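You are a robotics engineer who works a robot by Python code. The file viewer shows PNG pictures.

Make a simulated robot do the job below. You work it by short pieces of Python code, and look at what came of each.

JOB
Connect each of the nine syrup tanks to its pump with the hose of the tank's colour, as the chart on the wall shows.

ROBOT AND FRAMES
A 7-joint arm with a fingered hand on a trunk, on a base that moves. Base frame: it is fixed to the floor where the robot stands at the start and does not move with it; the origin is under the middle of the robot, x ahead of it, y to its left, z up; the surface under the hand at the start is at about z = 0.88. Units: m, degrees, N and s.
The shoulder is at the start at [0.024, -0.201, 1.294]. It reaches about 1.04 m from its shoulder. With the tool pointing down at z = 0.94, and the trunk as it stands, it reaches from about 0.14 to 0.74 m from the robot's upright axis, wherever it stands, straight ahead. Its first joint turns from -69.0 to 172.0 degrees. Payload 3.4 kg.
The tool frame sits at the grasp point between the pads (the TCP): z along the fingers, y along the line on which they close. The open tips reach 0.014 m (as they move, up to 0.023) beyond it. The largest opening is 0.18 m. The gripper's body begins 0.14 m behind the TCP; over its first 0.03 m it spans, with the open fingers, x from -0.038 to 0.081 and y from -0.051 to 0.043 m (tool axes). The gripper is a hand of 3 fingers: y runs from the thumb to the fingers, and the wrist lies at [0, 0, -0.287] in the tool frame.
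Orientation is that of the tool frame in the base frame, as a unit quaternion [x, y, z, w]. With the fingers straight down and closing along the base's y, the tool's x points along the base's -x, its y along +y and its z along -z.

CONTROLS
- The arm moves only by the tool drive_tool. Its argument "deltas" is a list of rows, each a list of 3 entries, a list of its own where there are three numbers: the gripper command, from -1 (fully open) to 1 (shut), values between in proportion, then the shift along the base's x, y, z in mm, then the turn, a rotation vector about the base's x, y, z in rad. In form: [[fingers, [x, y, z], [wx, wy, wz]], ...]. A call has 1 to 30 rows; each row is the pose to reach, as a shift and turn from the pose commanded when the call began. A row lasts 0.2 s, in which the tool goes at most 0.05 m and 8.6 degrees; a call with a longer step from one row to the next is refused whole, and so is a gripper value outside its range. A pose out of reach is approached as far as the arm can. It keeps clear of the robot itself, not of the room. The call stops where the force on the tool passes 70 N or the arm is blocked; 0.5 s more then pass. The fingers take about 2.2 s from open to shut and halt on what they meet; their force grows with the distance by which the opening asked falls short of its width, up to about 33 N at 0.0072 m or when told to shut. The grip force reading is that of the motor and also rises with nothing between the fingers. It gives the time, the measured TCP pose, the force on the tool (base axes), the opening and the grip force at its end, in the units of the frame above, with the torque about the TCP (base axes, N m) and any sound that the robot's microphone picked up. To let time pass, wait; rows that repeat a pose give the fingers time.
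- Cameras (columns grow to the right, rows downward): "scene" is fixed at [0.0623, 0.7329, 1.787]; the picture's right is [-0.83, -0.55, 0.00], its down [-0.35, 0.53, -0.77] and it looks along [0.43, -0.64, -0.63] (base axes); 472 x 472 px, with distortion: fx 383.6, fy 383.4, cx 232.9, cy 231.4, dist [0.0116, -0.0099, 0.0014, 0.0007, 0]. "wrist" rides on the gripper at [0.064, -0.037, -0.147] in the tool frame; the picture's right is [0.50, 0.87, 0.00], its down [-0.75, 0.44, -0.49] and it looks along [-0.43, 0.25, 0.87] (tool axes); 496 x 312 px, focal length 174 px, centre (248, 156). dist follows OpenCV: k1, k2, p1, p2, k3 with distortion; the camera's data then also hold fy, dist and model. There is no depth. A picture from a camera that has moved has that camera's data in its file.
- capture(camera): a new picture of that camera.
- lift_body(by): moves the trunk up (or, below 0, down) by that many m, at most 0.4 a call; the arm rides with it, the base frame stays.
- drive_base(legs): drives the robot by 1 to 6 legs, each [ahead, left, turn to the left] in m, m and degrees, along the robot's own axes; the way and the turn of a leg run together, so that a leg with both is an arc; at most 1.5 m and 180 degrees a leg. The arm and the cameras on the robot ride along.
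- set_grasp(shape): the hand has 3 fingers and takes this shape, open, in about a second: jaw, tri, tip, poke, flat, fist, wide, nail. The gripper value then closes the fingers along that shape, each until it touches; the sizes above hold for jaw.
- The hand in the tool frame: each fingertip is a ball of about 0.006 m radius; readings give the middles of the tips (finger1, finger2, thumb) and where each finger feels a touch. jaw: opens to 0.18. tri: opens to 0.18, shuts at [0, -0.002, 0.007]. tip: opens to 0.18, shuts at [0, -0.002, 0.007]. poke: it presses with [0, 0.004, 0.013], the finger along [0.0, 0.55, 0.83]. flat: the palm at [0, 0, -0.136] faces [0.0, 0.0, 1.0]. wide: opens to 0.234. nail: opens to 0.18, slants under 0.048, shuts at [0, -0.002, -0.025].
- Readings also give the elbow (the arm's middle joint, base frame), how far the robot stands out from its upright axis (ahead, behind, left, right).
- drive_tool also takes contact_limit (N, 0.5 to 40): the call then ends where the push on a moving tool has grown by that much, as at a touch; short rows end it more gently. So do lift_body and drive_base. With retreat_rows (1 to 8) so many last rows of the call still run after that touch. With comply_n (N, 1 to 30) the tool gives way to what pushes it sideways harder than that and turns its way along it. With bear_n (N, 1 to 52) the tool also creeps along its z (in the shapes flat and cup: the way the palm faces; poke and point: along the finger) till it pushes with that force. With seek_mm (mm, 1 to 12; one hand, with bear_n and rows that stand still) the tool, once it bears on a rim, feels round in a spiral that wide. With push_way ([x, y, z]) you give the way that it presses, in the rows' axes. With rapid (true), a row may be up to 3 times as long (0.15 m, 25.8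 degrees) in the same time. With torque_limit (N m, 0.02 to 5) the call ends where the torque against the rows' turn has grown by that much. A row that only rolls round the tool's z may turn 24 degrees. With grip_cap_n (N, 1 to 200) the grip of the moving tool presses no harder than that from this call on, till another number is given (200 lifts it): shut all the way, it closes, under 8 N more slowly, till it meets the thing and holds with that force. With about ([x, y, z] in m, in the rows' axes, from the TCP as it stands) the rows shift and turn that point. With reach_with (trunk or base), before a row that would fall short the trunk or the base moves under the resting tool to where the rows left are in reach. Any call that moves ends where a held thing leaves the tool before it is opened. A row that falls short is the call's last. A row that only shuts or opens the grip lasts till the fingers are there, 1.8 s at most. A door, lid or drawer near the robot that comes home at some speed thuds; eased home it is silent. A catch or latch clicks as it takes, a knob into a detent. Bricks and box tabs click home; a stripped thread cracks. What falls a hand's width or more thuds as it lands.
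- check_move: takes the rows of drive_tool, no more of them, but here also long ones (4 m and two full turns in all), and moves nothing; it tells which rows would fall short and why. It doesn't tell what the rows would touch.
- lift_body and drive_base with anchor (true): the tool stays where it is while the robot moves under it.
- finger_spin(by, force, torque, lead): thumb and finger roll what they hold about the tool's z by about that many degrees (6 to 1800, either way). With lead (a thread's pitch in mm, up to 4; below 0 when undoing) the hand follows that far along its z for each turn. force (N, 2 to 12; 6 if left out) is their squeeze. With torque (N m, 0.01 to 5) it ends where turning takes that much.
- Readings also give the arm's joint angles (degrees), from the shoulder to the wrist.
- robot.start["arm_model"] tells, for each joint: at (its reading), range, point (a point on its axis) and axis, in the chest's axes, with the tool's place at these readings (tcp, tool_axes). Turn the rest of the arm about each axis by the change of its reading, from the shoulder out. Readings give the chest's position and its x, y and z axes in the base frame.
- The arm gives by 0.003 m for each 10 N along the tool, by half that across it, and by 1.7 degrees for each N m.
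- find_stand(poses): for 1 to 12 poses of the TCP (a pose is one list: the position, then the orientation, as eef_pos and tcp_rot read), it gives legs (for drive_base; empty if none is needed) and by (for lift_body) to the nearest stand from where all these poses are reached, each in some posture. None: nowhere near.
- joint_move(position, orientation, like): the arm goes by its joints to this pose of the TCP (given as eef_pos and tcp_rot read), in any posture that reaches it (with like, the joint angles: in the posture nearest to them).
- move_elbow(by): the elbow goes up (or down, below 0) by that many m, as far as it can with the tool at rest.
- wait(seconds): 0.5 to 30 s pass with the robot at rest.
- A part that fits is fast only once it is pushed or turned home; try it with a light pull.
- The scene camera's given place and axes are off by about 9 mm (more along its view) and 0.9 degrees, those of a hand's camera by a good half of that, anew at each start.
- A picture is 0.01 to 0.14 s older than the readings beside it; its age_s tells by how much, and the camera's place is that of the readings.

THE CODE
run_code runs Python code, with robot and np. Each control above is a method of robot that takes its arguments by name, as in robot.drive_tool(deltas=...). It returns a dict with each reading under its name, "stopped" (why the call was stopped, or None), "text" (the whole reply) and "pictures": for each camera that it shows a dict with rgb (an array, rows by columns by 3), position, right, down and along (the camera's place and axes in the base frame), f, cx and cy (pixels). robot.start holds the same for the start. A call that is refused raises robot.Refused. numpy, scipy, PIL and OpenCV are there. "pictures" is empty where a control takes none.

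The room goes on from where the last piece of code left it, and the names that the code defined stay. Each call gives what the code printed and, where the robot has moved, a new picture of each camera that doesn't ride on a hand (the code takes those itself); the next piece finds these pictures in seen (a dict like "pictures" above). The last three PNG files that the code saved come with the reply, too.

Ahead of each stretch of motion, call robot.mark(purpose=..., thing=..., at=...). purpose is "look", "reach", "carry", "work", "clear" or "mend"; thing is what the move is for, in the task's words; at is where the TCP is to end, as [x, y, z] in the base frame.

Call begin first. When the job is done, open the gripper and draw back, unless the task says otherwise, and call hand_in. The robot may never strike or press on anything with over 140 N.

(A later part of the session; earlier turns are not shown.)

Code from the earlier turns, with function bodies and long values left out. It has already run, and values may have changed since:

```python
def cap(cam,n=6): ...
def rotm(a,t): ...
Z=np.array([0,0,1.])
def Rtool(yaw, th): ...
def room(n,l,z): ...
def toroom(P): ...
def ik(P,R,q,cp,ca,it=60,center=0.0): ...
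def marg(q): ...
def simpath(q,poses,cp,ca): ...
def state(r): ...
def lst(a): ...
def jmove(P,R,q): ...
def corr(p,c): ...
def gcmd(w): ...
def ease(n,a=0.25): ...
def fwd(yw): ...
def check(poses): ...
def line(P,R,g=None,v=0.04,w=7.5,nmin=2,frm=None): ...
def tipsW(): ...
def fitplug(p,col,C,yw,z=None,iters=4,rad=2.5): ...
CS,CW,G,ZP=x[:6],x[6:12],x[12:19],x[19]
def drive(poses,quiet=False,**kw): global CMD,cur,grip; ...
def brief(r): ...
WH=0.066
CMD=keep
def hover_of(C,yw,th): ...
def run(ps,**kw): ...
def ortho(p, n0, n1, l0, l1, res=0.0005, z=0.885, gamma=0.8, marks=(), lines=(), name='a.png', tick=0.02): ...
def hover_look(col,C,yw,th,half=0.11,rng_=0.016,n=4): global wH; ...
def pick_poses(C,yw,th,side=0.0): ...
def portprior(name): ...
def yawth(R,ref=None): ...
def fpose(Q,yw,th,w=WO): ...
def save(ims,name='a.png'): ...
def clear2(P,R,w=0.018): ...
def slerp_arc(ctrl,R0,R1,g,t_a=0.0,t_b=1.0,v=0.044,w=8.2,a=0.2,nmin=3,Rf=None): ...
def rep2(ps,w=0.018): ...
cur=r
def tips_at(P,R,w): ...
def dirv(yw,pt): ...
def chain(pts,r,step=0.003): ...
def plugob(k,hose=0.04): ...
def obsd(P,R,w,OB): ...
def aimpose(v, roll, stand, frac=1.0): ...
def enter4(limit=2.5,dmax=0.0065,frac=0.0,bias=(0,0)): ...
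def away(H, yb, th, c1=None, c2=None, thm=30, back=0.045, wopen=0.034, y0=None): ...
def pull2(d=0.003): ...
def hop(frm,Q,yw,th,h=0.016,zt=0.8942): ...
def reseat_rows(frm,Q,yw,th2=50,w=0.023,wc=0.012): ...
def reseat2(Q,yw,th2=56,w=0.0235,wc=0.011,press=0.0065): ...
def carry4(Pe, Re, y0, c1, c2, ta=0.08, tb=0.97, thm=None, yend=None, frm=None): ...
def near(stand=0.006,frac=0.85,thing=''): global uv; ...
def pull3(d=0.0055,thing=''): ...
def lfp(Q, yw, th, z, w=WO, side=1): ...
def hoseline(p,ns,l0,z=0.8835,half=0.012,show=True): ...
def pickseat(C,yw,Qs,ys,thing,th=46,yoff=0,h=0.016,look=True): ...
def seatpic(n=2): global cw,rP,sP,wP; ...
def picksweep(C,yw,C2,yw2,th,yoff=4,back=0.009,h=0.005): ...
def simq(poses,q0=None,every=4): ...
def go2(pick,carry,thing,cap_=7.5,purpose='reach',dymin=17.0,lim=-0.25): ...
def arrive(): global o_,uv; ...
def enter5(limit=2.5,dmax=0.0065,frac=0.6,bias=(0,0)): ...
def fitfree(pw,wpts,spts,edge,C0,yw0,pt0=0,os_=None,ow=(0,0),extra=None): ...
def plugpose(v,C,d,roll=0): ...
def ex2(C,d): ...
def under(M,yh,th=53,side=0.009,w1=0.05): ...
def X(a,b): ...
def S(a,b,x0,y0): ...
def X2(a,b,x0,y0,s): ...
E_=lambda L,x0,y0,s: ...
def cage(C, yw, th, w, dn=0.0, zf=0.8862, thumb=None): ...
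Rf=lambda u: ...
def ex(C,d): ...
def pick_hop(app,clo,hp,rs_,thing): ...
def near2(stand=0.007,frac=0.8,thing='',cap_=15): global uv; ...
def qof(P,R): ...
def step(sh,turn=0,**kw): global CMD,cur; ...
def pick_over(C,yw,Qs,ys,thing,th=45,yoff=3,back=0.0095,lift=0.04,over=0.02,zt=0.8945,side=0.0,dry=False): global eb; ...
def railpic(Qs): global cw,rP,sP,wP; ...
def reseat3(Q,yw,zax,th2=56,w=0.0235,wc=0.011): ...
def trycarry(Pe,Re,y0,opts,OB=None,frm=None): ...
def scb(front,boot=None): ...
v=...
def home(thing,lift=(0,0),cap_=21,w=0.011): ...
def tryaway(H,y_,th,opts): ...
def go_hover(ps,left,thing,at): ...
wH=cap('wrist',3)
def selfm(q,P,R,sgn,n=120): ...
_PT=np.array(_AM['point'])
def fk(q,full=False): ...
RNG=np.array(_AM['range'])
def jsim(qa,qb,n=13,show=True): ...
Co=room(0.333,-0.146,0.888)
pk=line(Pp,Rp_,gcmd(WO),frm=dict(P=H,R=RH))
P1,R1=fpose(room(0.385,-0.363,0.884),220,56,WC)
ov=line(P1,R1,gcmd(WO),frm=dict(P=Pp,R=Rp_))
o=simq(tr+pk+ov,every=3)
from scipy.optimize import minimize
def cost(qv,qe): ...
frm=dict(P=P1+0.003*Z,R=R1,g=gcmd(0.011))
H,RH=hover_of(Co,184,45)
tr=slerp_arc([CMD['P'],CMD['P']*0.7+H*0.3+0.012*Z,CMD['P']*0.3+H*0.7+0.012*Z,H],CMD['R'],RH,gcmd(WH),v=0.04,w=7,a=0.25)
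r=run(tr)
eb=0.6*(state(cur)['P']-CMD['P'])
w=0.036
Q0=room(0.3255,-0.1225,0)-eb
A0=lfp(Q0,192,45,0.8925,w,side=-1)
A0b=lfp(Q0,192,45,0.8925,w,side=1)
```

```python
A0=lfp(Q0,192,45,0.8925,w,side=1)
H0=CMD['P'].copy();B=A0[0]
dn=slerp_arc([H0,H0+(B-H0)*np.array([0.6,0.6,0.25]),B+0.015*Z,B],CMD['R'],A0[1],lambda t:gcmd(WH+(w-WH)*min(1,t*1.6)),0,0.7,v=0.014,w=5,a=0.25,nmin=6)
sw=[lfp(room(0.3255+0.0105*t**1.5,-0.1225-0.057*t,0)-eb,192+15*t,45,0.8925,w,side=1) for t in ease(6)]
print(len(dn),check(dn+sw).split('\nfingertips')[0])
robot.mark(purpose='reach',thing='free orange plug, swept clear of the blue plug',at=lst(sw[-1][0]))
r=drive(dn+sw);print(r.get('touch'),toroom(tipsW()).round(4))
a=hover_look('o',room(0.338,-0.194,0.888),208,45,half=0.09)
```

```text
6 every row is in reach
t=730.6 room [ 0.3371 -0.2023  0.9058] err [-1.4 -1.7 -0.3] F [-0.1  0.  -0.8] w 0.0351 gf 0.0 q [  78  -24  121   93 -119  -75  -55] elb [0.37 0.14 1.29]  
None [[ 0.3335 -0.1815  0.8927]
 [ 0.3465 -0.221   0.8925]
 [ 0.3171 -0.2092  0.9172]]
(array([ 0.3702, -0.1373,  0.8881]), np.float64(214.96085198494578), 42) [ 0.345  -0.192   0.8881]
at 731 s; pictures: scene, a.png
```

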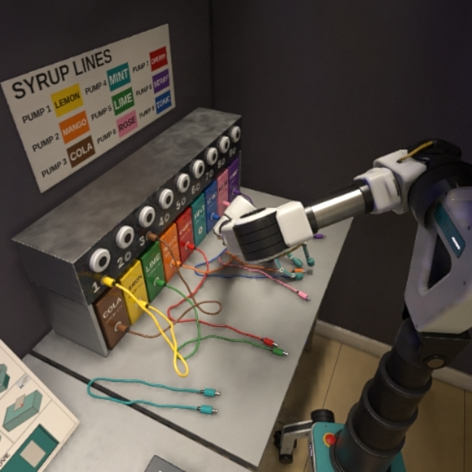

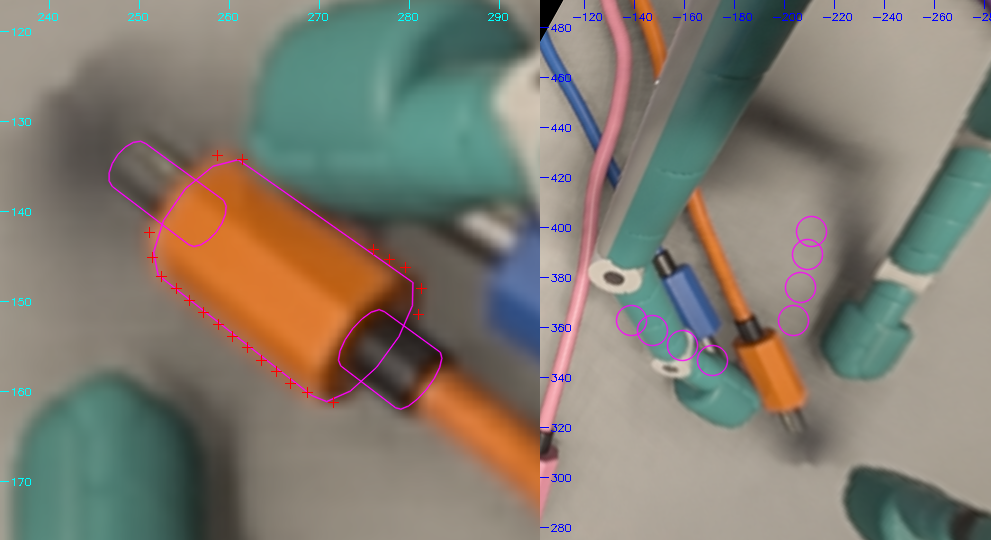

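```python
b=fitplug(wH,'b',room(0.372,-0.162,0.888),215);print(toroom(b[0]),b[1],b[2])
def padd(P,R,w,OB):
    # least gap between finger 1's last link (pad 7.5 mm) and the obstacle balls
    rt=0.0065+w/2;u=np.array([.866,.5,0]);k=np.linspace(u*rt+[0,0,.007],u*(rt+0.0255)+[0,0,-0.021],14)@R.T+P
    rad=np.r_[0.006,0.007,[0.0078]*5,[0.005]*7]
    return (np.linalg.norm(k[:,None]-OB[None,:,:3],axis=2)-rad[:,None]-OB[None,:,3]).min()
OB=plugob(b[0],fwd(b[1]))
print('now',padd(state(cur)['P'],state(cur)['R'],0.036,OB))
for yw_,th_,z_ in[(222,42,0.8945),(230,42,0.8945),(230,45,0.8945)]:
    path=[(0.3305,-0.1815),(0.3335,-0.191),(0.338,-0.202),(0.344,-0.213),(0.351,-0.224)]
    sw=[lfp(room(n_,l_,0),yw_+2*i,th_,z_,w,side=1) for i,(n_,l_) in enumerate(path)]
    print(yw_,th_,[round(padd(P,R,w,OB)*1e3,1) for P,R,g in sw],check(sw).split('\nfingertips')[0][:150])
save([b[3]])
```

```text
[ 0.3711 -0.1608  0.8881] 229.2289451228362 24
now 0.6386267889028489
222 42 [np.float64(641.1), np.float64(647.3), np.float64(654.1), np.float64(660.2), np.float64(666.0)] every row is in reach
230 42 [np.float64(642.7), np.float64(649.0), np.float64(655.9), np.float64(662.1), np.float64(668.0)] every row is in reach
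230 45 [np.float64(642.7), np.float64(649.0), np.float64(655.8), np.float64(662.0), np.float64(667.9)] would fall short: row 2 (row 2: joint 2, 3 at its end (1 is at the shoulder); short by 0.003 m and 2.0 degrees; another posture of the arm reaches the
at 731 s; pictures: scene, a.png
```

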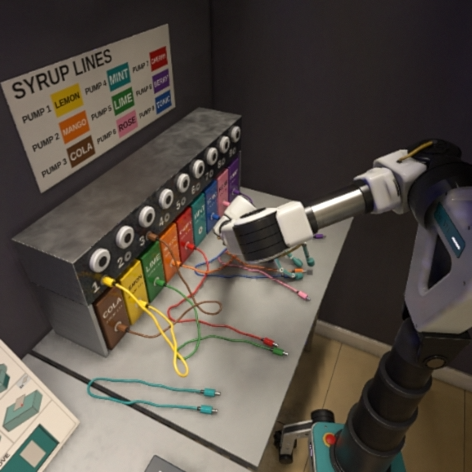

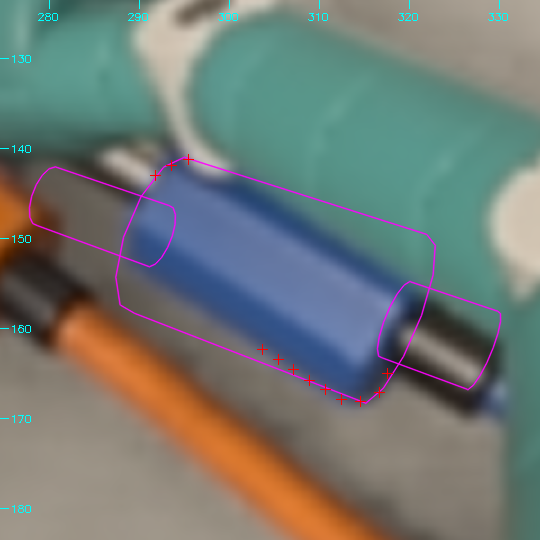

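```python
def freeob(C,yw): d=fwd(yw);return np.vstack([chain([C+0.009*d,C-0.009*d],0.008),chain([C+0.013*d,C+0.0235*d],0.0035),chain([C-0.013*d,C-0.018*d],0.004)])
OB=freeob(room(0.372,-0.159,0.888),217)
print('now',padd(state(cur)['P'],state(cur)['R'],0.036,OB))
for yw_,th_,z_ in[(214,42,0.8945),(220,42,0.8945),(220,40,0.895)]:
    path=[(0.3305,-0.1815),(0.3325,-0.191),(0.337,-0.202),(0.343,-0.213),(0.350,-0.224)]
    sw=[lfp(room(n_,l_,0),yw_+(228-yw_)*i/4,th_,z_,w,side=1) for i,(n_,l_) in enumerate(path)]
    print(yw_,th_,[float(round(padd(P,R,w,OB)*1e3,1)) for P,R,g in sw],check(sw).split('\nfingertips')[0][:150])
```

```text
now 0.0009077975966429066
214 42 [7.1, 6.9, 9.2, 12.2, 19.0] every row is in reach
220 42 [8.2, 7.6, 9.5, 12.0, 19.0] every row is in reach
220 40 [8.9, 8.4, 10.8, 13.5, 20.1] every row is in reach
at 731 s; pictures: scene
```

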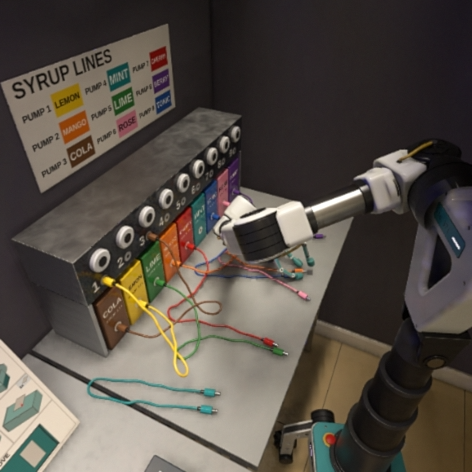

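```python
eb=0.6*(state(cur)['P']-CMD['P']);eb[2]=0
path=[(0.3335,-0.1825),(0.3355,-0.191),(0.340,-0.202),(0.346,-0.213),(0.351,-0.2205),(0.3525,-0.2225)]
sw=[lfp(room(n_,l_,0)-eb,y_,43,0.8937,w,side=1) for (n_,l_),y_ in zip(path,(212,216,220,223,226,227))]
print([float(round(padd(P,R,w,OB)*1e3,1)) for P,R,g in sw],check(sw).split('\nfingertips')[0][:150])
robot.mark(purpose='reach',thing='free orange plug, swept clear of the blue plug',at=lst(sw[-1][0]))
r=drive(sw);print(r.get('touch'),toroom(tipsW()).round(4))
a=hover_look('o',room(0.366,-0.228,0.888),230,45,half=0.11)
```

```text
[3.2, 3.2, 7.1, 10.5, 14.8, 16.2] every row is in reach
t=732.6 room [ 0.3642 -0.2401  0.9072] err [1.  0.6 0. ] F [-1.6  0.3  0.3] w 0.0351 gf 0.1 q [  85  -24  132   98 -131  -56  -62] elb [0.37 0.14 1.32]  
None [[ 0.3539 -0.2215  0.8944]
 [ 0.3797 -0.2541  0.8939]
 [ 0.3476 -0.2537  0.9179]]
(array([ 0.3983, -0.1719,  0.8881]), np.float64(233.81200934814612), 46) [ 0.3675 -0.2305  0.8881]
at 733 s; pictures: scene, a.png
```

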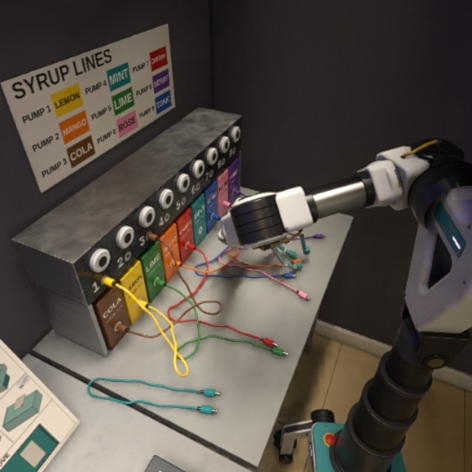

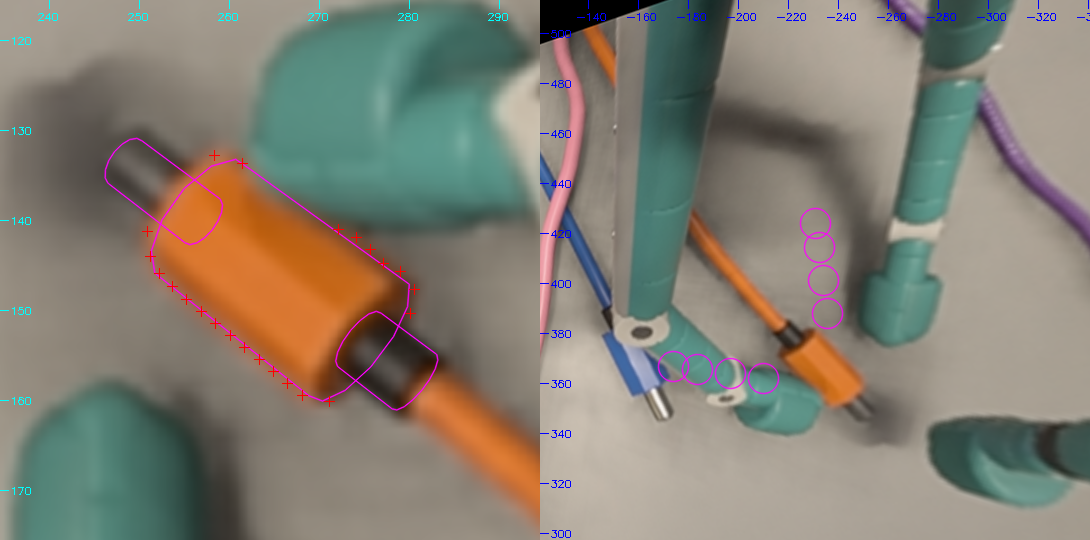

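```python
ao=a
o1=ortho(wH,0.30,0.56,-0.44,-0.12,res=0.0004,z=0.8835,name=None)
sc=cap('scene',4);cs=corr(sc,CS)
o2=ortho(sc,0.26,0.70,-0.50,0.0,res=0.0007,z=0.8835,name=None)
save([o1,o2])
hoseline(wH,np.arange(0.36,0.45,0.01),np.interp(np.arange(0.36,0.45,0.01),[0.35,0.42,0.44],[-0.386,-0.34,-0.317]))
```

```text
[[ 0.36   -0.3866  0.0084  0.107 ]
 [ 0.37   -0.3786  0.009   0.1259]
 [ 0.38   -0.3702  0.009   0.1291]
 [ 0.39   -0.3632  0.0087  0.1203]
 [ 0.4    -0.3564  0.0084  0.1312]
 [ 0.41   -0.3497  0.0081  0.1352]
 [ 0.42   -0.3431  0.0087  0.1427]
 [ 0.43   -0.3336  0.009   0.1304]
 [ 0.44   -0.3216  0.0087  0.1344]
 [ 0.45   -0.3124  0.0087  0.1335]]
at 733 s; pictures: a.png
```

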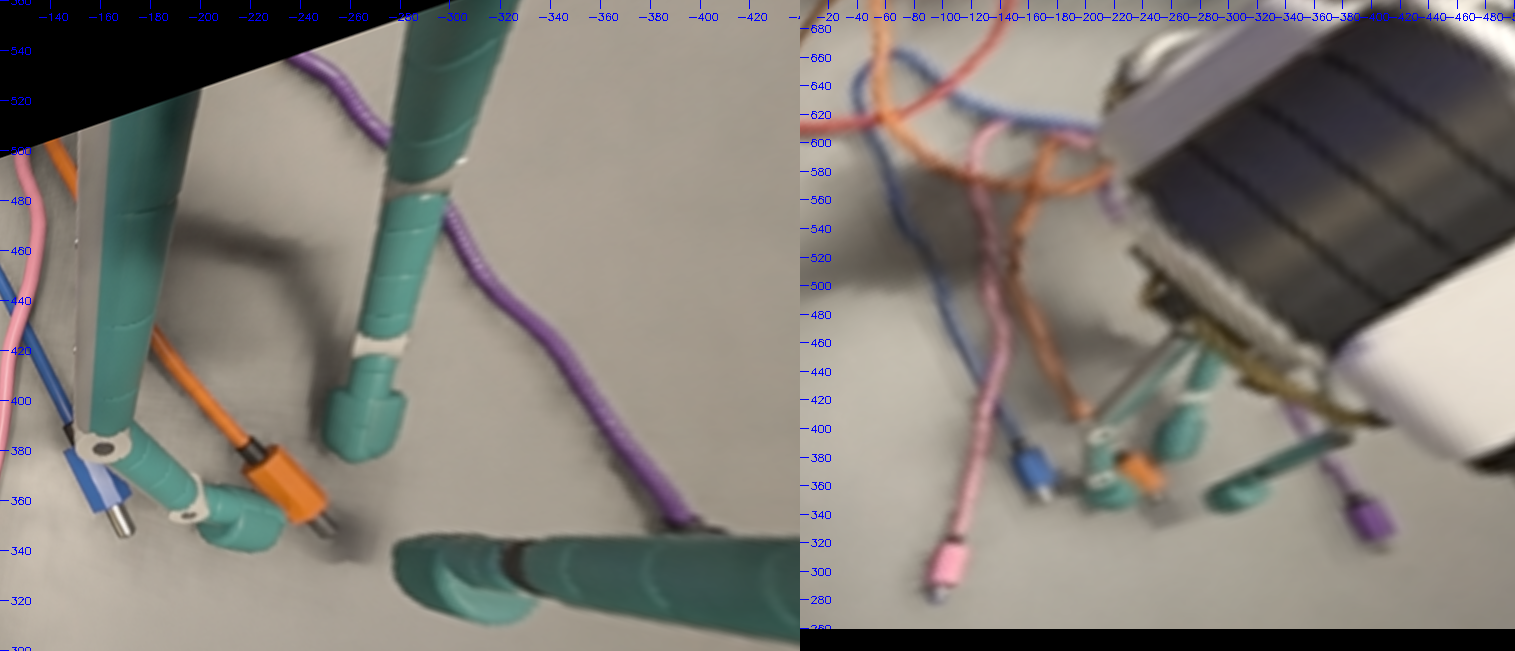

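```python
Qs=room(0.415,-0.3462,0);ys=224
pick_over(ao[0],ao[1]-1,Qs,ys,'free orange plug',th=45,yoff=1,lift=0.035,over=0.01)
print(cur['joint angles'],toroom(np.array(cur['elbow'])).round(2))
```

```text
8 0.05 every row is in reach
t=735.7 room [ 0.3735 -0.2249  0.8951] err [0.6 0.1 2.9] F [-0.2 -0.2  5.3] w 0.0219 gf 7.4 q [  89  -23  142   98 -144  -48  -53] elb [0.37 0.14 1.35]  
      touch [[0.0095, 0.0043, 0.007], [-0.0079, 0.0039, 0.0058], [0.0002, -0.0121, 0.0094]] tips [[0.0133, 0.0038, 0.0055], [-0.0112, 0.0041, 0.0071], [0.0004, -0.0151, 0.0057]]
   closed F y 4.0 halfx 12.2  T y -15.1  dy 19.1 dz -0.6 gf 7.4 touch [True, True, True]  W [0.8885 0.8872 0.9017]
contact z [-0.9  0.3  9. ]
t=737.0 room [ 0.3827 -0.2507  0.9141] err [-0.8  0.7  1.7] F [ 0.3 -0.1  0.2] w 0.0148 gf 0.1 q [  87  -22  136   96 -142  -53  -58] elb [0.38 0.13 1.34] STOP stopped in row 5: the held thing left the tool; the commanded pose is now t 
   on hose F y 6.8 halfx 12.2  T y -14.6  dy 21.4 dz -0.2 gf 0.1 touch []  W [0.9044 0.9047 0.9201]
None
finger mid [ 0.3827 -0.251   0.9046]
[87.4, -22.1, 136.3, 96.3, -141.7, -52.6, -57.8] [0.38 0.13 1.34]
at 737 s; pictures: scene, a.png
```

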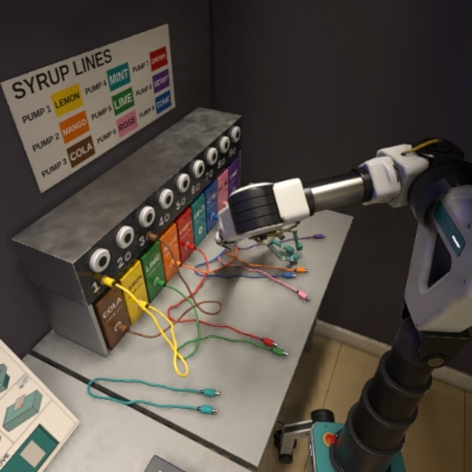

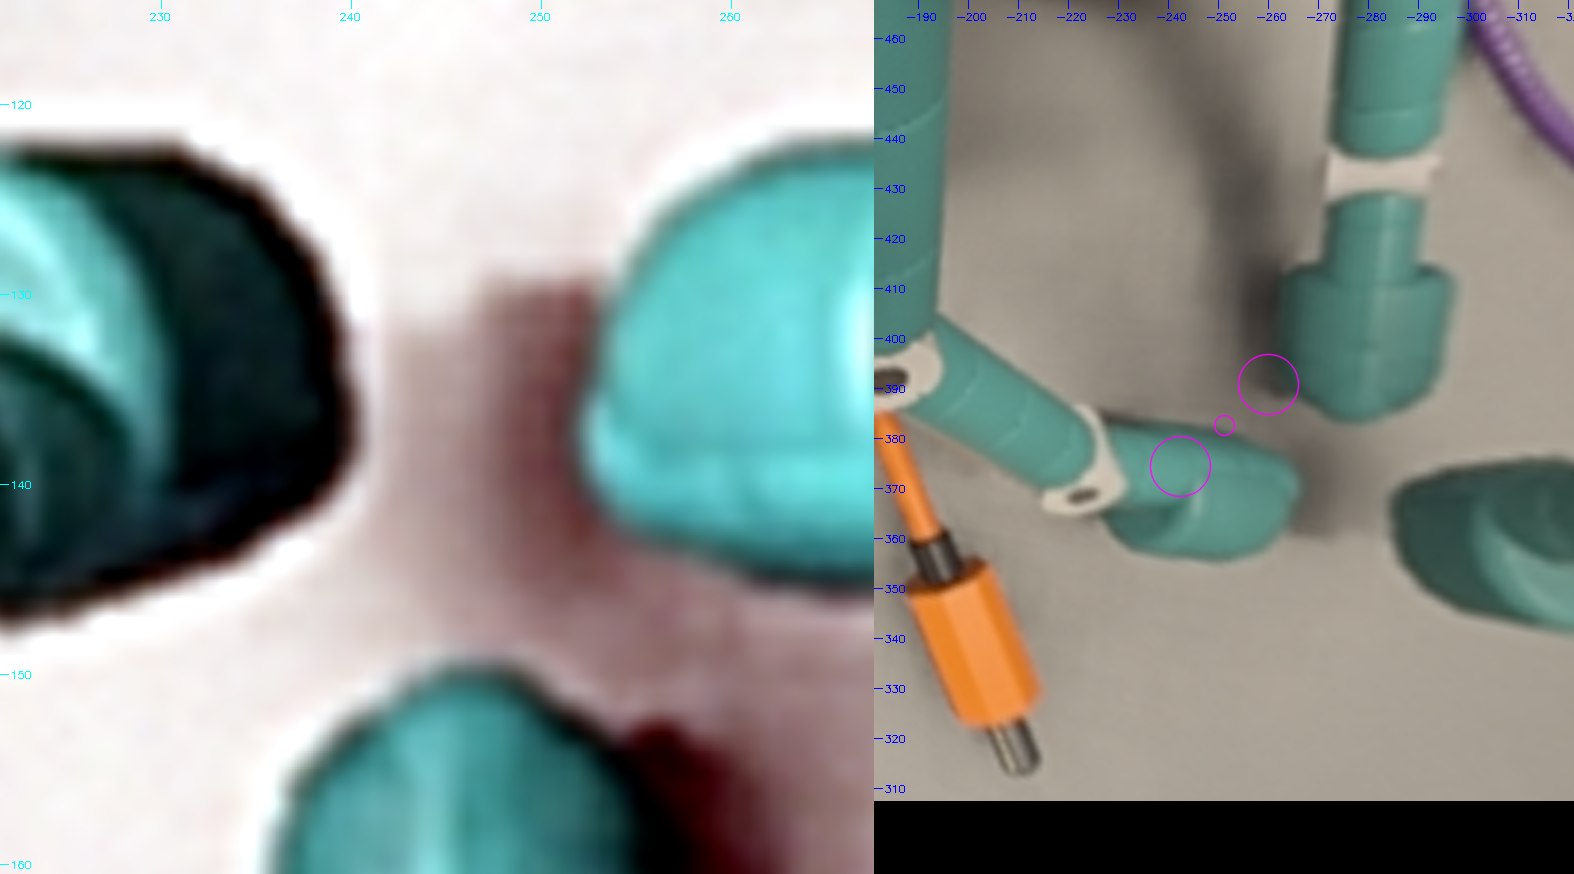

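```python
s=state(cur);cp,ca=s['cp'],s['ca']
Cp=room(0.298,-0.096,0.888);H,RH=hover_of(Cp,174,45);H=H+0.015*Z
qe=ik(H,RH,[40,72,-62,110,110,-100,70],cp,ca)[0];print(qe.round(0),marg(qe))
def jsim2(qa,qb,n=6):
    A=fk(qa)[0];B=fk(qb)[0];rows=[]
    for t in np.linspace(0,1,n):
        p,R,pts,_=fk(qa+(qb-qa)*t,True);u=np.clip((p-A)@(B-A)/((B-A)@(B-A)),0,1);dev=np.linalg.norm(p-A-u*(B-A))
        Pw=toroom(cp+ca@p);W=toroom(cp+ca@pts[5]);E=toroom(cp+ca@pts[3]);rows.append(np.r_[dev,Pw,W,E,min(A[2],B[2])-p[2]])
    return np.array(rows)
def cost2(x,show=False):
    qs_=[s['q'],x[:7],x[7:14],x[14:21],qe];r=np.vstack([jsim2(a,b) for a,b in zip(qs_,qs_[1:])])
    pen=lambda z:(np.maximum(z,0)**2).sum()*3000
    zmin=np.interp(np.arange(len(r)),[0,4,len(r)-6,len(r)-1],[0.90,0.99,0.99,0.94])
    c=pen(r[:,0]-0.11)+pen(r[:,1]-0.55)+pen(-0.50-r[:,2])+pen(zmin-r[:,3])+pen(r[:,4]-0.58)+pen(-0.50-r[:,5])+pen(-0.52-r[:,8])+pen(r[:,10]-0.02)+pen(0.28-r[:,1])+pen(0.22-r[:,7])
    c+=sum((np.maximum(8-np.minimum(q-RNG[:,0],RNG[:,1]-q),0)**2).sum()*0.02 for q in qs_[1:-1])
    c+=np.linalg.norm(np.diff(r[:,1:4],axis=0),axis=1).sum()+0.002*sum(np.abs(a-b).max() for a,b in zip(qs_,qs_[1:]))
    if show: print(r.round(2))
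    return c
x0=np.r_[[46,-4,73,100,-80,-100,-78],[10,15,10,115,-10,-105,-40],[5,55,-15,120,70,-105,20]]
import time;t0=time.time()
so=minimize(cost2,x0,method='BFGS',options=dict(maxiter=60,eps=0.01));print(so.fun,time.time()-t0);print(so.x.reshape(3,7).round(0));cost2(so.x,True)
```

```text
[ 38.  76. -60. 120. 113. -88.  73.] 24.079038778469837
3.766009934446597 25.08440351486206
[[  25.  -16.   53.   97. -105. -109.  -78.]
 [  -4.   55.    4.  100.   18. -114.  -40.]
 [  -8.   77.   19.  133.  126. -108.   20.]]
[[ 0.    0.38 -0.25  0.92  0.53 -0.1   1.12  0.38  0.14  1.34  0.  ]
 [ 0.04  0.33 -0.32  0.96  0.52 -0.17  1.12  0.37  0.12  1.26 -0.05]
 [ 0.05  0.3  -0.36  1.01  0.51 -0.21  1.14  0.35  0.1   1.2  -0.09]
 [ 0.04  0.3  -0.37  1.05  0.52 -0.22  1.15  0.32  0.08  1.14 -0.13]
 [ 0.03  0.3  -0.36  1.06  0.52 -0.2   1.15  0.28  0.06  1.08 -0.14]
 [ 0.    0.3  -0.33  1.05  0.51 -0.15  1.14  0.22  0.03  1.04 -0.14]
 [ 0.    0.3  -0.33  1.05  0.51 -0.15  1.14  0.22  0.03  1.04 -0.06]
 [ 0.04  0.36 -0.42  1.03  0.51 -0.22  1.17  0.23 -0.06  1.02 -0.04]
 [ 0.05  0.44 -0.48  1.03  0.52 -0.26  1.2   0.23 -0.16  1.02 -0.04]
 [ 0.05  0.52 -0.5   1.03  0.53 -0.29  1.22  0.22 -0.25  1.05 -0.04]
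 [ 0.03  0.56 -0.5   1.02  0.55 -0.3   1.22  0.22 -0.33  1.09 -0.03]
 [ 0.    0.55 -0.49  0.99  0.57 -0.31  1.21  0.22 -0.4   1.16  0.  ]
 [ 0.    0.55 -0.49  0.99  0.57 -0.31  1.21  0.22 -0.4   1.16  0.  ]
 [ 0.05  0.55 -0.42  0.99  0.57 -0.3   1.25  0.22 -0.41  1.18  0.  ]
 [ 0.08  0.54 -0.34  1.    0.56 -0.29  1.28  0.23 -0.43  1.21 -0.01]
 [ 0.09  0.49 -0.25  1.03  0.54 -0.26  1.31  0.23 -0.44  1.24 -0.04]
 [ 0.06  0.42 -0.17  1.07  0.52 -0.22  1.34  0.24 -0.45  1.27 -0.08]
 [ 0.    0.32 -0.12  1.12  0.48 -0.18  1.35  0.24 -0.45  1.3  -0.13]
 [ 0.    0.32 -0.12  1.12  0.48 -0.18  1.35  0.24 -0.45  1.3  -0.17]
 [ 0.01  0.32 -0.11  1.1   0.5  -0.17  1.31  0.25 -0.45  1.29 -0.14]
 [ 0.02  0.33 -0.1   1.06  0.51 -0.16  1.27  0.27 -0.44  1.29 -0.11]
 [ 0.02  0.32 -0.09  1.03  0.51 -0.15  1.23  0.28 -0.43  1.29 -0.07]
 [ 0.02  0.32 -0.09  0.99  0.52 -0.15  1.19  0.29 -0.43  1.29 -0.04]
 [ 0.    0.32 -0.1   0.95  0.51 -0.15  1.16  0.3  -0.42  1.29 -0.  ]]
at 737 s; pictures: none, as the robot has not moved
```

```python
def chestat(n,l,head,dz=0.0):
    b0=np.r_[cur['robot x, y, heading'][:2],0];h0=cur['robot x, y, heading'][2];s_=state(cur);Rz=rotm(Z,np.radians(head-h0))
    return room(n,l,0)+Rz@(s_['cp']-b0)+dz*Z,Rz@s_['ca']
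def simrep(q,poses,cp,ca,tag,every=0):
    out=simpath(q,[(P,R) for P,R,g in poses],cp,ca);Q=np.array([o_[0] for o_ in out]);E=np.array([toroom(cp+ca@fk(q_,True)[2][3]) for q_ in Q])
    print(tag,'end',Q[-1].round(0),'elb',E[-1].round(2),'minmarg %.0f maxerr %.3f minelbz %.2f maxstep %.0f'%(min(marg(q_) for q_ in Q),max(o_[1] for o_ in out),E[:,2].min(),np.abs(np.diff(np.vstack([q,Q]),axis=0)).max()))
    if every: print(Q[::every].round(0))
    return Q[-1]
D=lambda P,R:dict(P=P,R=R,g=gcmd(0.011))
p0=D(s['P']+0.03*Z,s['R']);p1=D(*fpose(room(0.30,-0.09,0.892),170,45));p2=D(*pick_poses(room(0.37,-0.24,0.888),236,45));p3=D(*fpose(room(0.36,-0.075,0.885),162,56))
for st in[(0.0,0.17,35),(0.0,0.17,45),(0.02,0.2,38)]:
    c_,a_=chestat(*st);print('stand',st,'shoulder',toroom(c_+a_@_PT[1]).round(2))
    q=ik(p0['P'],p0['R'],[60,-8,100,80,-115,-75,-65],c_,a_)[0];print(q.round(0))
    q=simrep(q,line(p1['P'],p1['R'],0,frm=p0),c_,a_,' pink')
    q=simrep(q,line(p2['P'],p2['R'],0,frm=p1),c_,a_,' orange')
    q=simrep(q,line(p3['P'],p3['R'],0,frm=p2),c_,a_,' rail')
    Pe,Re=aimpose(np.r_[v[:3],65,0,0],-40,0.018)
    for thm in(35,50):
        simrep(q,carry4(Pe,Re,162,room(0.0,0,0.13),room(-0.10,-0.05,0.05),0.03,0.95,thm,frm=p3),c_,a_,'  ccw %d'%thm)
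        simrep(q,carry4(Pe,Re,162,room(0.0,0.03,0.13),room(-0.12,0.03,0.03),0.03,0.95,thm,yend=10,frm=p3),c_,a_,'  cw %d'%thm)
```

```text
stand (0.0, 0.17, 35) shoulder [0.11 0.   1.38]
[  64.  -14.  103.   96. -110.  -68.  -90.]
 pink end [  72.   -5.  119.   96. -103.  -91.  -48.] elb [0.43 0.17 1.24] minmarg 9 maxerr 0.000 minelbz 1.20 maxstep 5
 orange end [  60.  -18.  105.   96. -106.  -65.  -89.] elb [0.36 0.23 1.18] minmarg 5 maxerr 0.000 minelbz 1.18 maxstep 5
 rail end [  72.    6.  124.   74. -109. -103.  -30.] elb [0.46 0.1  1.24] minmarg 5 maxerr 0.000 minelbz 1.18 maxstep 6
  ccw 35 end [ 100.  -23.  147.  106. -164.  -56.  -65.] elb [0.37 0.28 1.41] minmarg 0 maxerr 0.767 minelbz 1.24 maxstep 10
  cw 35 end [129. -23. 147. 144.  57. -51. -10.] elb [0.31 0.26 1.59] minmarg 0 maxerr 0.391 minelbz 1.24 maxstep 21
  ccw 50 end [ 100.  -23.  147.  106. -164.  -57.  -64.] elb [0.37 0.28 1.41] minmarg 0 maxerr 0.770 minelbz 1.24 maxstep 10
  cw 50 end [129. -23. 147. 144.  57. -51. -10.] elb [0.31 0.26 1.59] minmarg 0 maxerr 0.391 minelbz 1.24 maxstep 19
stand (0.0, 0.17, 45) shoulder [0.14 0.03 1.38]
[  63.   -4.  108.   99. -106.  -67.  -95.]
 pink end [  68.    5.  121.   99. -100.  -93.  -54.] elb [0.45 0.18 1.22] minmarg 19 maxerr 0.000 minelbz 1.18 maxstep 5
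 orange end [ 55. -10. 104.  99. -98. -68. -95.] elb [0.36 0.24 1.15] minmarg 13 maxerr 0.000 minelbz 1.15 maxstep 5
 rail end [  69.   15.  127.   77. -108. -103.  -35.] elb [0.48 0.12 1.23] minmarg 12 maxerr 0.000 minelbz 1.15 maxstep 6
  ccw 35 end [  98.  -23.  147.  113. -164.  -50.  -67.] elb [0.35 0.35 1.4 ] minmarg 0 maxerr 0.704 minelbz 1.23 maxstep 13
  cw 35 end [125. -23. 147. 143.  49. -49.  -8.] elb [0.31 0.32 1.56] minmarg 0 maxerr 0.235 minelbz 1.23 maxstep 20
  ccw 50 end [  98.  -23.  147.  113. -164.  -50.  -67.] elb [0.35 0.35 1.4 ] minmarg 0 maxerr 0.710 minelbz 1.23 maxstep 11
  cw 50 end [125. -23. 147. 143.  49. -49.  -8.] elb [0.31 0.32 1.56] minmarg 0 maxerr 0.236 minelbz 1.23 maxstep 18
stand (0.02, 0.2, 38) shoulder [0.14 0.04 1.38]
[  63.   -8.  106.   98. -107.  -65.  -96.]
 pink end [  68.    1.  119.   98. -101.  -92.  -55.] elb [0.46 0.18 1.22] minmarg 15 maxerr 0.000 minelbz 1.18 maxstep 5
 orange end [ 56. -13. 104.  98. -99. -65. -96.] elb [0.38 0.24 1.16] minmarg 10 maxerr 0.000 minelbz 1.16 maxstep 5
 rail end [  69.   11.  125.   76. -109. -102.  -35.] elb [0.48 0.12 1.23] minmarg 10 maxerr 0.000 minelbz 1.16 maxstep 6
  ccw 35 end [  99.  -23.  147.  110. -164.  -56.  -63.] elb [0.39 0.33 1.4 ] minmarg 0 maxerr 0.754 minelbz 1.23 maxstep 12
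  cw 35 end [127. -23. 147. 144.  47. -54.  -6.] elb [0.34 0.31 1.57] minmarg 0 maxerr 0.279 minelbz 1.23 maxstep 19
  ccw 50 end [  99.  -23.  147.  110. -164.  -56.  -62.] elb [0.39 0.33 1.4 ] minmarg 0 maxerr 0.757 minelbz 1.23 maxstep 11
  cw 50 end [127. -23. 147. 144.  47. -54.  -6.] elb [0.34 0.31 1.57] minmarg 0 maxerr 0.280 minelbz 1.23 maxstep 17
at 737 s; pictures: none, as the robot has not moved
```

```python
H,RH=hover_of(Cp,174,45);H=H+0.03*Z
qe=ik(H,RH,[25,72,-45,115,110,-98,70],cp,ca)[0];print(qe.round(0),marg(qe))
def cost3(x,show=False):
    qs_=[s['q'],x[:7],x[7:14],qe];r=np.vstack([jsim2(a,b,7) for a,b in zip(qs_,qs_[1:])])
    pen=lambda z:(np.maximum(z,0)**2).sum()*3000
    zmin=np.interp(np.arange(len(r)),[0,3,len(r)-3,len(r)-1],[0.90,0.99,0.99,0.96])
    c=pen(r[:,0]-0.14)+pen(r[:,1]-0.55)+pen(-0.50-r[:,2])+pen(zmin-r[:,3])+pen(r[:,4]-0.58)+pen(-0.50-r[:,5])+pen(-0.52-r[:,8])+pen(r[:,10]-0.02)+pen(0.27-r[:,1])+pen(0.19-r[:,7])
    c+=sum((np.maximum(5-np.minimum(q-RNG[:,0],RNG[:,1]-q),0)**2).sum()*0.02 for q in qs_[1:-1])
    c+=np.linalg.norm(np.diff(r[:,1:4],axis=0),axis=1).sum()+0.002*sum(np.abs(a-b).max() for a,b in zip(qs_,qs_[1:]))
    if show: print(r.round(2))
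    return c
so3=minimize(cost3,np.r_[[20,-10,45,100,-80,-108,-70],[-10,65,15,115,45,-110,-15]],method='BFGS',options=dict(maxiter=120,eps=0.01));print(so3.fun);print(so3.x.reshape(2,7).round(0));cost3(so3.x,True)
```

```text
[ 25.  75. -43. 121. 113. -93.  76.] 21.67594240786478
1.8198341388970818
[[  22.    2.   37.  105.  -54. -111.  -70.]
 [ -29.   81.   35.  105.  102. -111.   -0.]]
[[ 0.    0.38 -0.25  0.92  0.53 -0.1   1.12  0.38  0.14  1.34  0.  ]
 [ 0.08  0.33 -0.32  0.95  0.51 -0.2   1.13  0.39  0.11  1.27 -0.03]
 [ 0.13  0.31 -0.38  0.97  0.49 -0.26  1.16  0.38  0.07  1.21 -0.06]
 [ 0.14  0.33 -0.42  1.    0.48 -0.3   1.2   0.37  0.04  1.16 -0.08]
 [ 0.11  0.37 -0.45  1.02  0.49 -0.3   1.24  0.34 -0.    1.11 -0.1 ]
 [ 0.06  0.42 -0.44  1.03  0.5  -0.27  1.25  0.3  -0.04  1.06 -0.11]
 [ 0.    0.47 -0.4   1.01  0.51 -0.23  1.23  0.25 -0.08  1.03 -0.09]
 [ 0.    0.47 -0.4   1.01  0.51 -0.23  1.23  0.25 -0.08  1.03  0.  ]
 [ 0.08  0.5  -0.47  0.99  0.5  -0.31  1.23  0.23 -0.18  1.03  0.02]
 [ 0.12  0.53 -0.5   0.99  0.49 -0.38  1.25  0.21 -0.28  1.05  0.02]
 [ 0.13  0.55 -0.5   1.01  0.5  -0.42  1.28  0.19 -0.36  1.1   0.  ]
 [ 0.1   0.55 -0.46  1.03  0.52 -0.43  1.31  0.19 -0.42  1.17 -0.02]
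 [ 0.06  0.53 -0.4   1.05  0.55 -0.41  1.34  0.2  -0.46  1.25 -0.04]
 [ 0.    0.47 -0.33  1.08  0.58 -0.36  1.34  0.23 -0.47  1.33 -0.07]
 [ 0.    0.47 -0.33  1.08  0.58 -0.36  1.34  0.23 -0.47  1.33 -0.11]
 [ 0.02  0.46 -0.29  1.05  0.58 -0.33  1.31  0.23 -0.46  1.31 -0.08]
 [ 0.02  0.44 -0.25  1.03  0.57 -0.3   1.27  0.24 -0.46  1.3  -0.06]
 [ 0.03  0.41 -0.21  1.    0.56 -0.26  1.24  0.25 -0.45  1.29 -0.04]
 [ 0.03  0.38 -0.17  0.99  0.55 -0.22  1.22  0.26 -0.44  1.28 -0.02]
 [ 0.02  0.35 -0.13  0.98  0.53 -0.19  1.19  0.27 -0.43  1.28 -0.01]
 [ 0.    0.32 -0.1   0.97  0.51 -0.15  1.17  0.29 -0.42  1.28 -0.  ]]
at 737 s; pictures: none, as the robot has not moved
```

```python
va,vb=so3.x.reshape(2,7)
robot.mark(purpose='mend',thing='elbow back to the outside, hand to the pink plug',at=lst(H))
r=drive(line(CMD['P']+room(-0.025,-0.04,0.045),CMD['R'],gcmd(0.05),v=0.035))
def jgo(q,P=None,R=None):
    global cur,CMD
    if P is None:
        s_=state(cur);p,R=fk(q);P=s_['cp']+s_['ca']@p;R=s_['ca']@R
    cur=jmove(P,R,q);CMD=dict(P=P.copy(),R=R.copy());brief(cur);print(cur['stopped']);return cur
try:
    jgo(va)
except robot.Refused as e: print('refused',e)
```

```text
t=738.1 room [ 0.3586 -0.2911  0.9571] err [ 0.1  0.3 -0.3] F [-0.2 -0.3  0.6] w 0.0491 gf 0.1 q [  91  -20  134  105 -141  -49  -66] elb [0.39 0.12 1.36]  
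t=741.2 room [ 0.4688 -0.4032  1.0084] err [-0.4 -0.3 -0.9] F [ 0.2 -0.3 -0.2] w 0.0491 gf 0.1 q [  31   -7   47  105  -66 -100  -77] elb [ 0.28 -0.01  1.06]  
None
at 741 s; pictures: scene
```

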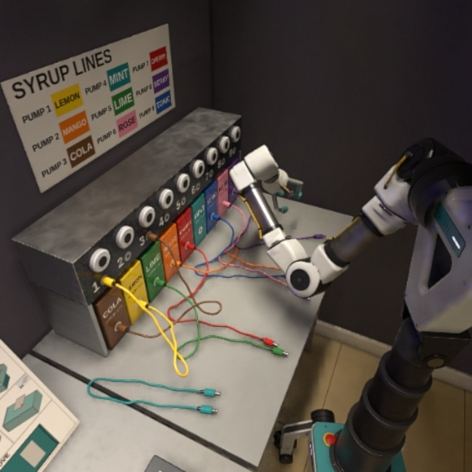

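```python
s=state(cur);cp,ca=s['cp'],s['ca']
p,R=fk(vb);Pb,Rb=cp+ca@p,ca@R
for q,e,m in selfm(vb,Pb,Rb,1,7)[::2]+selfm(vb,Pb,Rb,-1,9)[2::2]:
    r_=jsim2(s['q'],q,13);print(q.round(0),round(m),'dev %.2f n %.2f l %.2f z %.2f wrist n %.2f'%(r_[:,0].max(),r_[:,1].max(),r_[:,2].min(),r_[:,3].min(),r_[:,4].max()))
```

```text
[ -29.   81.   35.  105.  102. -111.   -0.] 4 dev 0.17 n 0.58 l -0.53 z 0.99 wrist n 0.58
[ -38.   82.   42.  105.  104. -109.   -1.] 6 dev 0.18 n 0.56 l -0.56 z 0.99 wrist n 0.58
[ -47.   84.   49.  105.  105. -107.   -1.] 8 dev 0.19 n 0.54 l -0.58 z 0.98 wrist n 0.58
[ -56.   84.   57.  105.  106. -106.   -1.] 9 dev 0.22 n 0.53 l -0.61 z 0.97 wrist n 0.58
[ -20.   78.   29.  105.  100. -115.    1.] 0 dev 0.16 n 0.60 l -0.50 z 1.00 wrist n 0.58
[ -12.   73.   25.  105.   97. -120.    1.] -5 dev 0.15 n 0.61 l -0.47 z 1.00 wrist n 0.58
[  -5.   68.   24.  105.   93. -127.    2.] -12 dev 0.14 n 0.61 l -0.45 z 1.00 wrist n 0.58
[   1.   62.   24.  105.   88. -134.    2.] -19 dev 0.14 n 0.60 l -0.43 z 1.00 wrist n 0.58
at 741 s; pictures: none, as the robot has not moved
```

```python
def cost4(x,show=False):
    qs_=[s['q']]+list(x.reshape(-1,7))+[qe];r=np.vstack([jsim2(a,b,9) for a,b in zip(qs_,qs_[1:])])
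    pen=lambda z:(np.maximum(z,0)**2).sum()*3000
    zmin=np.interp(np.arange(len(r)),[0,len(r)-3,len(r)-1],[0.99,0.99,0.96])
    c=pen(r[:,0]-0.15)+pen(r[:,1]-0.58)+pen(-0.50-r[:,2])+pen(zmin-r[:,3])+pen(r[:,4]-0.58)+pen(-0.50-r[:,5])+pen(-0.52-r[:,8])+pen(r[:,10]-0.02)+pen(0.27-r[:,1])+pen(0.19-r[:,7])
    c+=sum((np.maximum(14-np.minimum(q-RNG[:,0],RNG[:,1]-q),0)**2).sum()*0.02 for q in qs_[1:-1])
    c+=np.linalg.norm(np.diff(r[:,1:4],axis=0),axis=1).sum()+0.002*sum(np.abs(a-b).max() for a,b in zip(qs_,qs_[1:]))
    if show: print(r.round(2))
    return c
so4=minimize(cost4,np.array([-20,75,25,115,85,-100,0.]),method='BFGS',options=dict(maxiter=150,eps=0.01));print(so4.fun,so4.x.round(0));cost4(so4.x,True)
```

```text
3.4675940748477534 [ -25.   70.   38.  110.   98. -109.    0.]
[[ 0.    0.47 -0.4   1.01  0.51 -0.22  1.24  0.28 -0.01  1.06  0.  ]
 [ 0.06  0.49 -0.45  0.99  0.49 -0.29  1.23  0.26 -0.09  1.03  0.02]
 [ 0.11  0.53 -0.49  0.99  0.48 -0.35  1.23  0.25 -0.16  1.03  0.02]
 [ 0.14  0.56 -0.5   1.    0.47 -0.39  1.25  0.22 -0.24  1.04  0.01]
 [ 0.15  0.58 -0.5   1.02  0.48 -0.42  1.27  0.2  -0.3   1.06 -0.  ]
 [ 0.14  0.59 -0.46  1.03  0.49 -0.44  1.3   0.19 -0.36  1.1  -0.02]
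 [ 0.12  0.58 -0.41  1.04  0.51 -0.43  1.32  0.18 -0.41  1.15 -0.03]
 [ 0.07  0.54 -0.35  1.05  0.53 -0.41  1.33  0.19 -0.44  1.21 -0.04]
 [ 0.    0.49 -0.3   1.06  0.55 -0.37  1.33  0.2  -0.46  1.26 -0.05]
 [ 0.    0.49 -0.3   1.06  0.55 -0.37  1.33  0.2  -0.46  1.26 -0.1 ]
 [ 0.02  0.48 -0.26  1.04  0.56 -0.34  1.31  0.21 -0.46  1.26 -0.08]
 [ 0.03  0.46 -0.22  1.03  0.56 -0.3   1.28  0.23 -0.45  1.26 -0.06]
 [ 0.04  0.45 -0.19  1.01  0.56 -0.27  1.26  0.24 -0.45  1.26 -0.05]
 [ 0.04  0.42 -0.16  1.    0.56 -0.24  1.24  0.25 -0.44  1.26 -0.03]
 [ 0.04  0.4  -0.14  0.99  0.55 -0.21  1.22  0.26 -0.44  1.26 -0.02]
 [ 0.03  0.37 -0.12  0.98  0.54 -0.19  1.21  0.27 -0.43  1.26 -0.01]
 [ 0.02  0.35 -0.11  0.97  0.53 -0.17  1.19  0.28 -0.43  1.27 -0.01]
 [ 0.    0.32 -0.1   0.97  0.51 -0.15  1.17  0.29 -0.43  1.27 -0.  ]]
at 741 s; pictures: none, as the robot has not moved
```

```python
print(yawth(s['R'],300))
for Pv,yw_,th_ in[((0.54,-0.42,1.01),310,45),((0.54,-0.40,1.01),320,42),((0.52,-0.42,1.01),300,45)]:
    Pb,Rb=room(*Pv),Rtool(yw_,th_);q=ik(Pb,Rb,s['q'],cp,ca)[0];print(Pv,yw_,th_)
    for q,e,m in selfm(q,Pb,Rb,-1,40)[::4]:
        r_=jsim2(s['q'],q,13);print('  ',q.round(0),e.round(2),round(m),'dev %.2f n %.2f l %.2f z %.2f wrist n %.2f'%(r_[:,0].max(),r_[:,1].max(),r_[:,2].min(),r_[:,3].min(),r_[:,4].max()))
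```

```text
(np.float64(225.24994375609677), np.float64(38.56915725868204))
(0.54, -0.42, 1.01) 310 45
   [  10.    1.   37.  118.  -34.  -89. -149.] [ 0.18 -0.1   1.  ] 23 dev 0.02 n 0.54 l -0.43 z 1.01 wrist n 0.51
   [   1.   11.   28.  120.  -25.  -96. -136.] [ 0.15 -0.18  1.  ] 19 dev 0.03 n 0.54 l -0.44 z 1.01 wrist n 0.51
   [  -8.   23.   21.  122.  -16. -100. -121.] [ 0.13 -0.27  1.03] 15 dev 0.05 n 0.54 l -0.46 z 1.01 wrist n 0.51
   [ -16.   35.   17.  123.   -6. -102. -106.] [ 0.12 -0.35  1.07] 13 dev 0.08 n 0.54 l -0.48 z 1.01 wrist n 0.51
   [ -25.   48.   14.  125.    4. -102.  -91.] [ 0.12 -0.41  1.13] 13 dev 0.11 n 0.56 l -0.50 z 1.01 wrist n 0.51
   [-35.  60.  14. 127.  13. -98. -76.] [ 0.14 -0.46  1.21] 17 dev 0.15 n 0.57 l -0.53 z 1.01 wrist n 0.51
   [-49.  71.  20. 128.  19. -94. -64.] [ 0.16 -0.48  1.28] 16 dev 0.20 n 0.58 l -0.57 z 1.01 wrist n 0.51
   [-66.  78.  32. 129.  23. -90. -57.] [ 0.18 -0.48  1.33] 0 dev 0.26 n 0.58 l -0.62 z 1.01 wrist n 0.51
   [-84.  81.  47. 129.  25. -88. -53.] [ 0.19 -0.48  1.35] -18 dev 0.32 n 0.57 l -0.67 z 1.01 wrist n 0.51
   [-101.   82.   63.  129.   26.  -86.  -50.] [ 0.2  -0.48  1.37] -35 dev 0.39 n 0.57 l -0.71 z 1.01 wrist n 0.51
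(0.54, -0.4, 1.01) 320 42
   [   8.    1.   37.  123.  -24.  -93. -158.] [ 0.17 -0.11  1.  ] 14 dev 0.02 n 0.54 l -0.42 z 1.00 wrist n 0.51
   [  -2.   12.   29.  125.  -16.  -97. -143.] [ 0.13 -0.19  1.  ] 18 dev 0.04 n 0.54 l -0.44 z 1.01 wrist n 0.51
   [ -11.   23.   24.  127.   -8.  -99. -127.] [ 0.11 -0.28  1.03] 16 dev 0.07 n 0.54 l -0.46 z 1.01 wrist n 0.51
   [ -21.   36.   20.  128.    1.  -98. -112.] [ 0.1  -0.36  1.08] 16 dev 0.10 n 0.55 l -0.49 z 1.01 wrist n 0.51
   [-31.  48.  18. 130.   9. -95. -96.] [ 0.1  -0.42  1.15] 14 dev 0.14 n 0.56 l -0.52 z 1.01 wrist n 0.51
   [-43.  60.  21. 131.  15. -91. -82.] [ 0.12 -0.47  1.23] 13 dev 0.19 n 0.57 l -0.55 z 1.01 wrist n 0.51
   [-59.  70.  29. 132.  19. -86. -71.] [ 0.14 -0.48  1.29] 7 dev 0.24 n 0.58 l -0.60 z 1.01 wrist n 0.51
   [-77.  75.  42. 132.  21. -82. -64.] [ 0.16 -0.49  1.34] -11 dev 0.30 n 0.57 l -0.64 z 1.01 wrist n 0.51
   [-95.  77.  57. 132.  22. -79. -60.] [ 0.17 -0.49  1.36] -29 dev 0.36 n 0.57 l -0.69 z 1.01 wrist n 0.51
   [-113.   78.   72.  132.   23.  -77.  -56.] [ 0.18 -0.49  1.39] -47 dev 0.42 n 0.58 l -0.73 z 1.00 wrist n 0.51
(0.52, -0.42, 1.01) 300 45
   [  13.   -1.   37.  116.  -42.  -91. -143.] [ 0.19 -0.08  1.01] 22 dev 0.01 n 0.52 l -0.42 z 1.01 wrist n 0.51
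   [   4.    9.   28.  117.  -33. -100. -130.] [ 0.16 -0.16  1.  ] 15 dev 0.02 n 0.52 l -0.43 z 1.01 wrist n 0.51
   [  -4.   20.   20.  119.  -23. -106. -117.] [ 0.14 -0.24  1.02] 9 dev 0.04 n 0.52 l -0.45 z 1.01 wrist n 0.51
   [ -11.   32.   15.  121.  -12. -110. -103.] [ 0.13 -0.32  1.05] 5 dev 0.06 n 0.53 l -0.46 z 1.01 wrist n 0.51
   [ -18.   44.   11.  124.    0. -111.  -88.] [ 0.14 -0.38  1.11] 4 dev 0.08 n 0.54 l -0.48 z 1.01 wrist n 0.51
   [ -25.   57.    8.  126.   11. -109.  -73.] [ 0.15 -0.44  1.18] 6 dev 0.12 n 0.56 l -0.50 z 1.01 wrist n 0.51
   [ -36.   69.   10.  128.   21. -104.  -59.] [ 0.17 -0.47  1.25] 11 dev 0.16 n 0.58 l -0.53 z 1.01 wrist n 0.51
   [-51.  78.  19. 129.  28. -99. -50.] [ 0.19 -0.48  1.31] 15 dev 0.20 n 0.58 l -0.57 z 1.01 wrist n 0.51
   [-68.  82.  34. 129.  30. -96. -46.] [ 0.21 -0.48  1.34] -2 dev 0.26 n 0.57 l -0.62 z 1.01 wrist n 0.51
   [-86.  84.  50. 129.  32. -95. -43.] [ 0.21 -0.48  1.35] -20 dev 0.32 n 0.56 l -0.67 z 1.01 wrist n 0.51
at 741 s; pictures: none, as the robot has not moved
```

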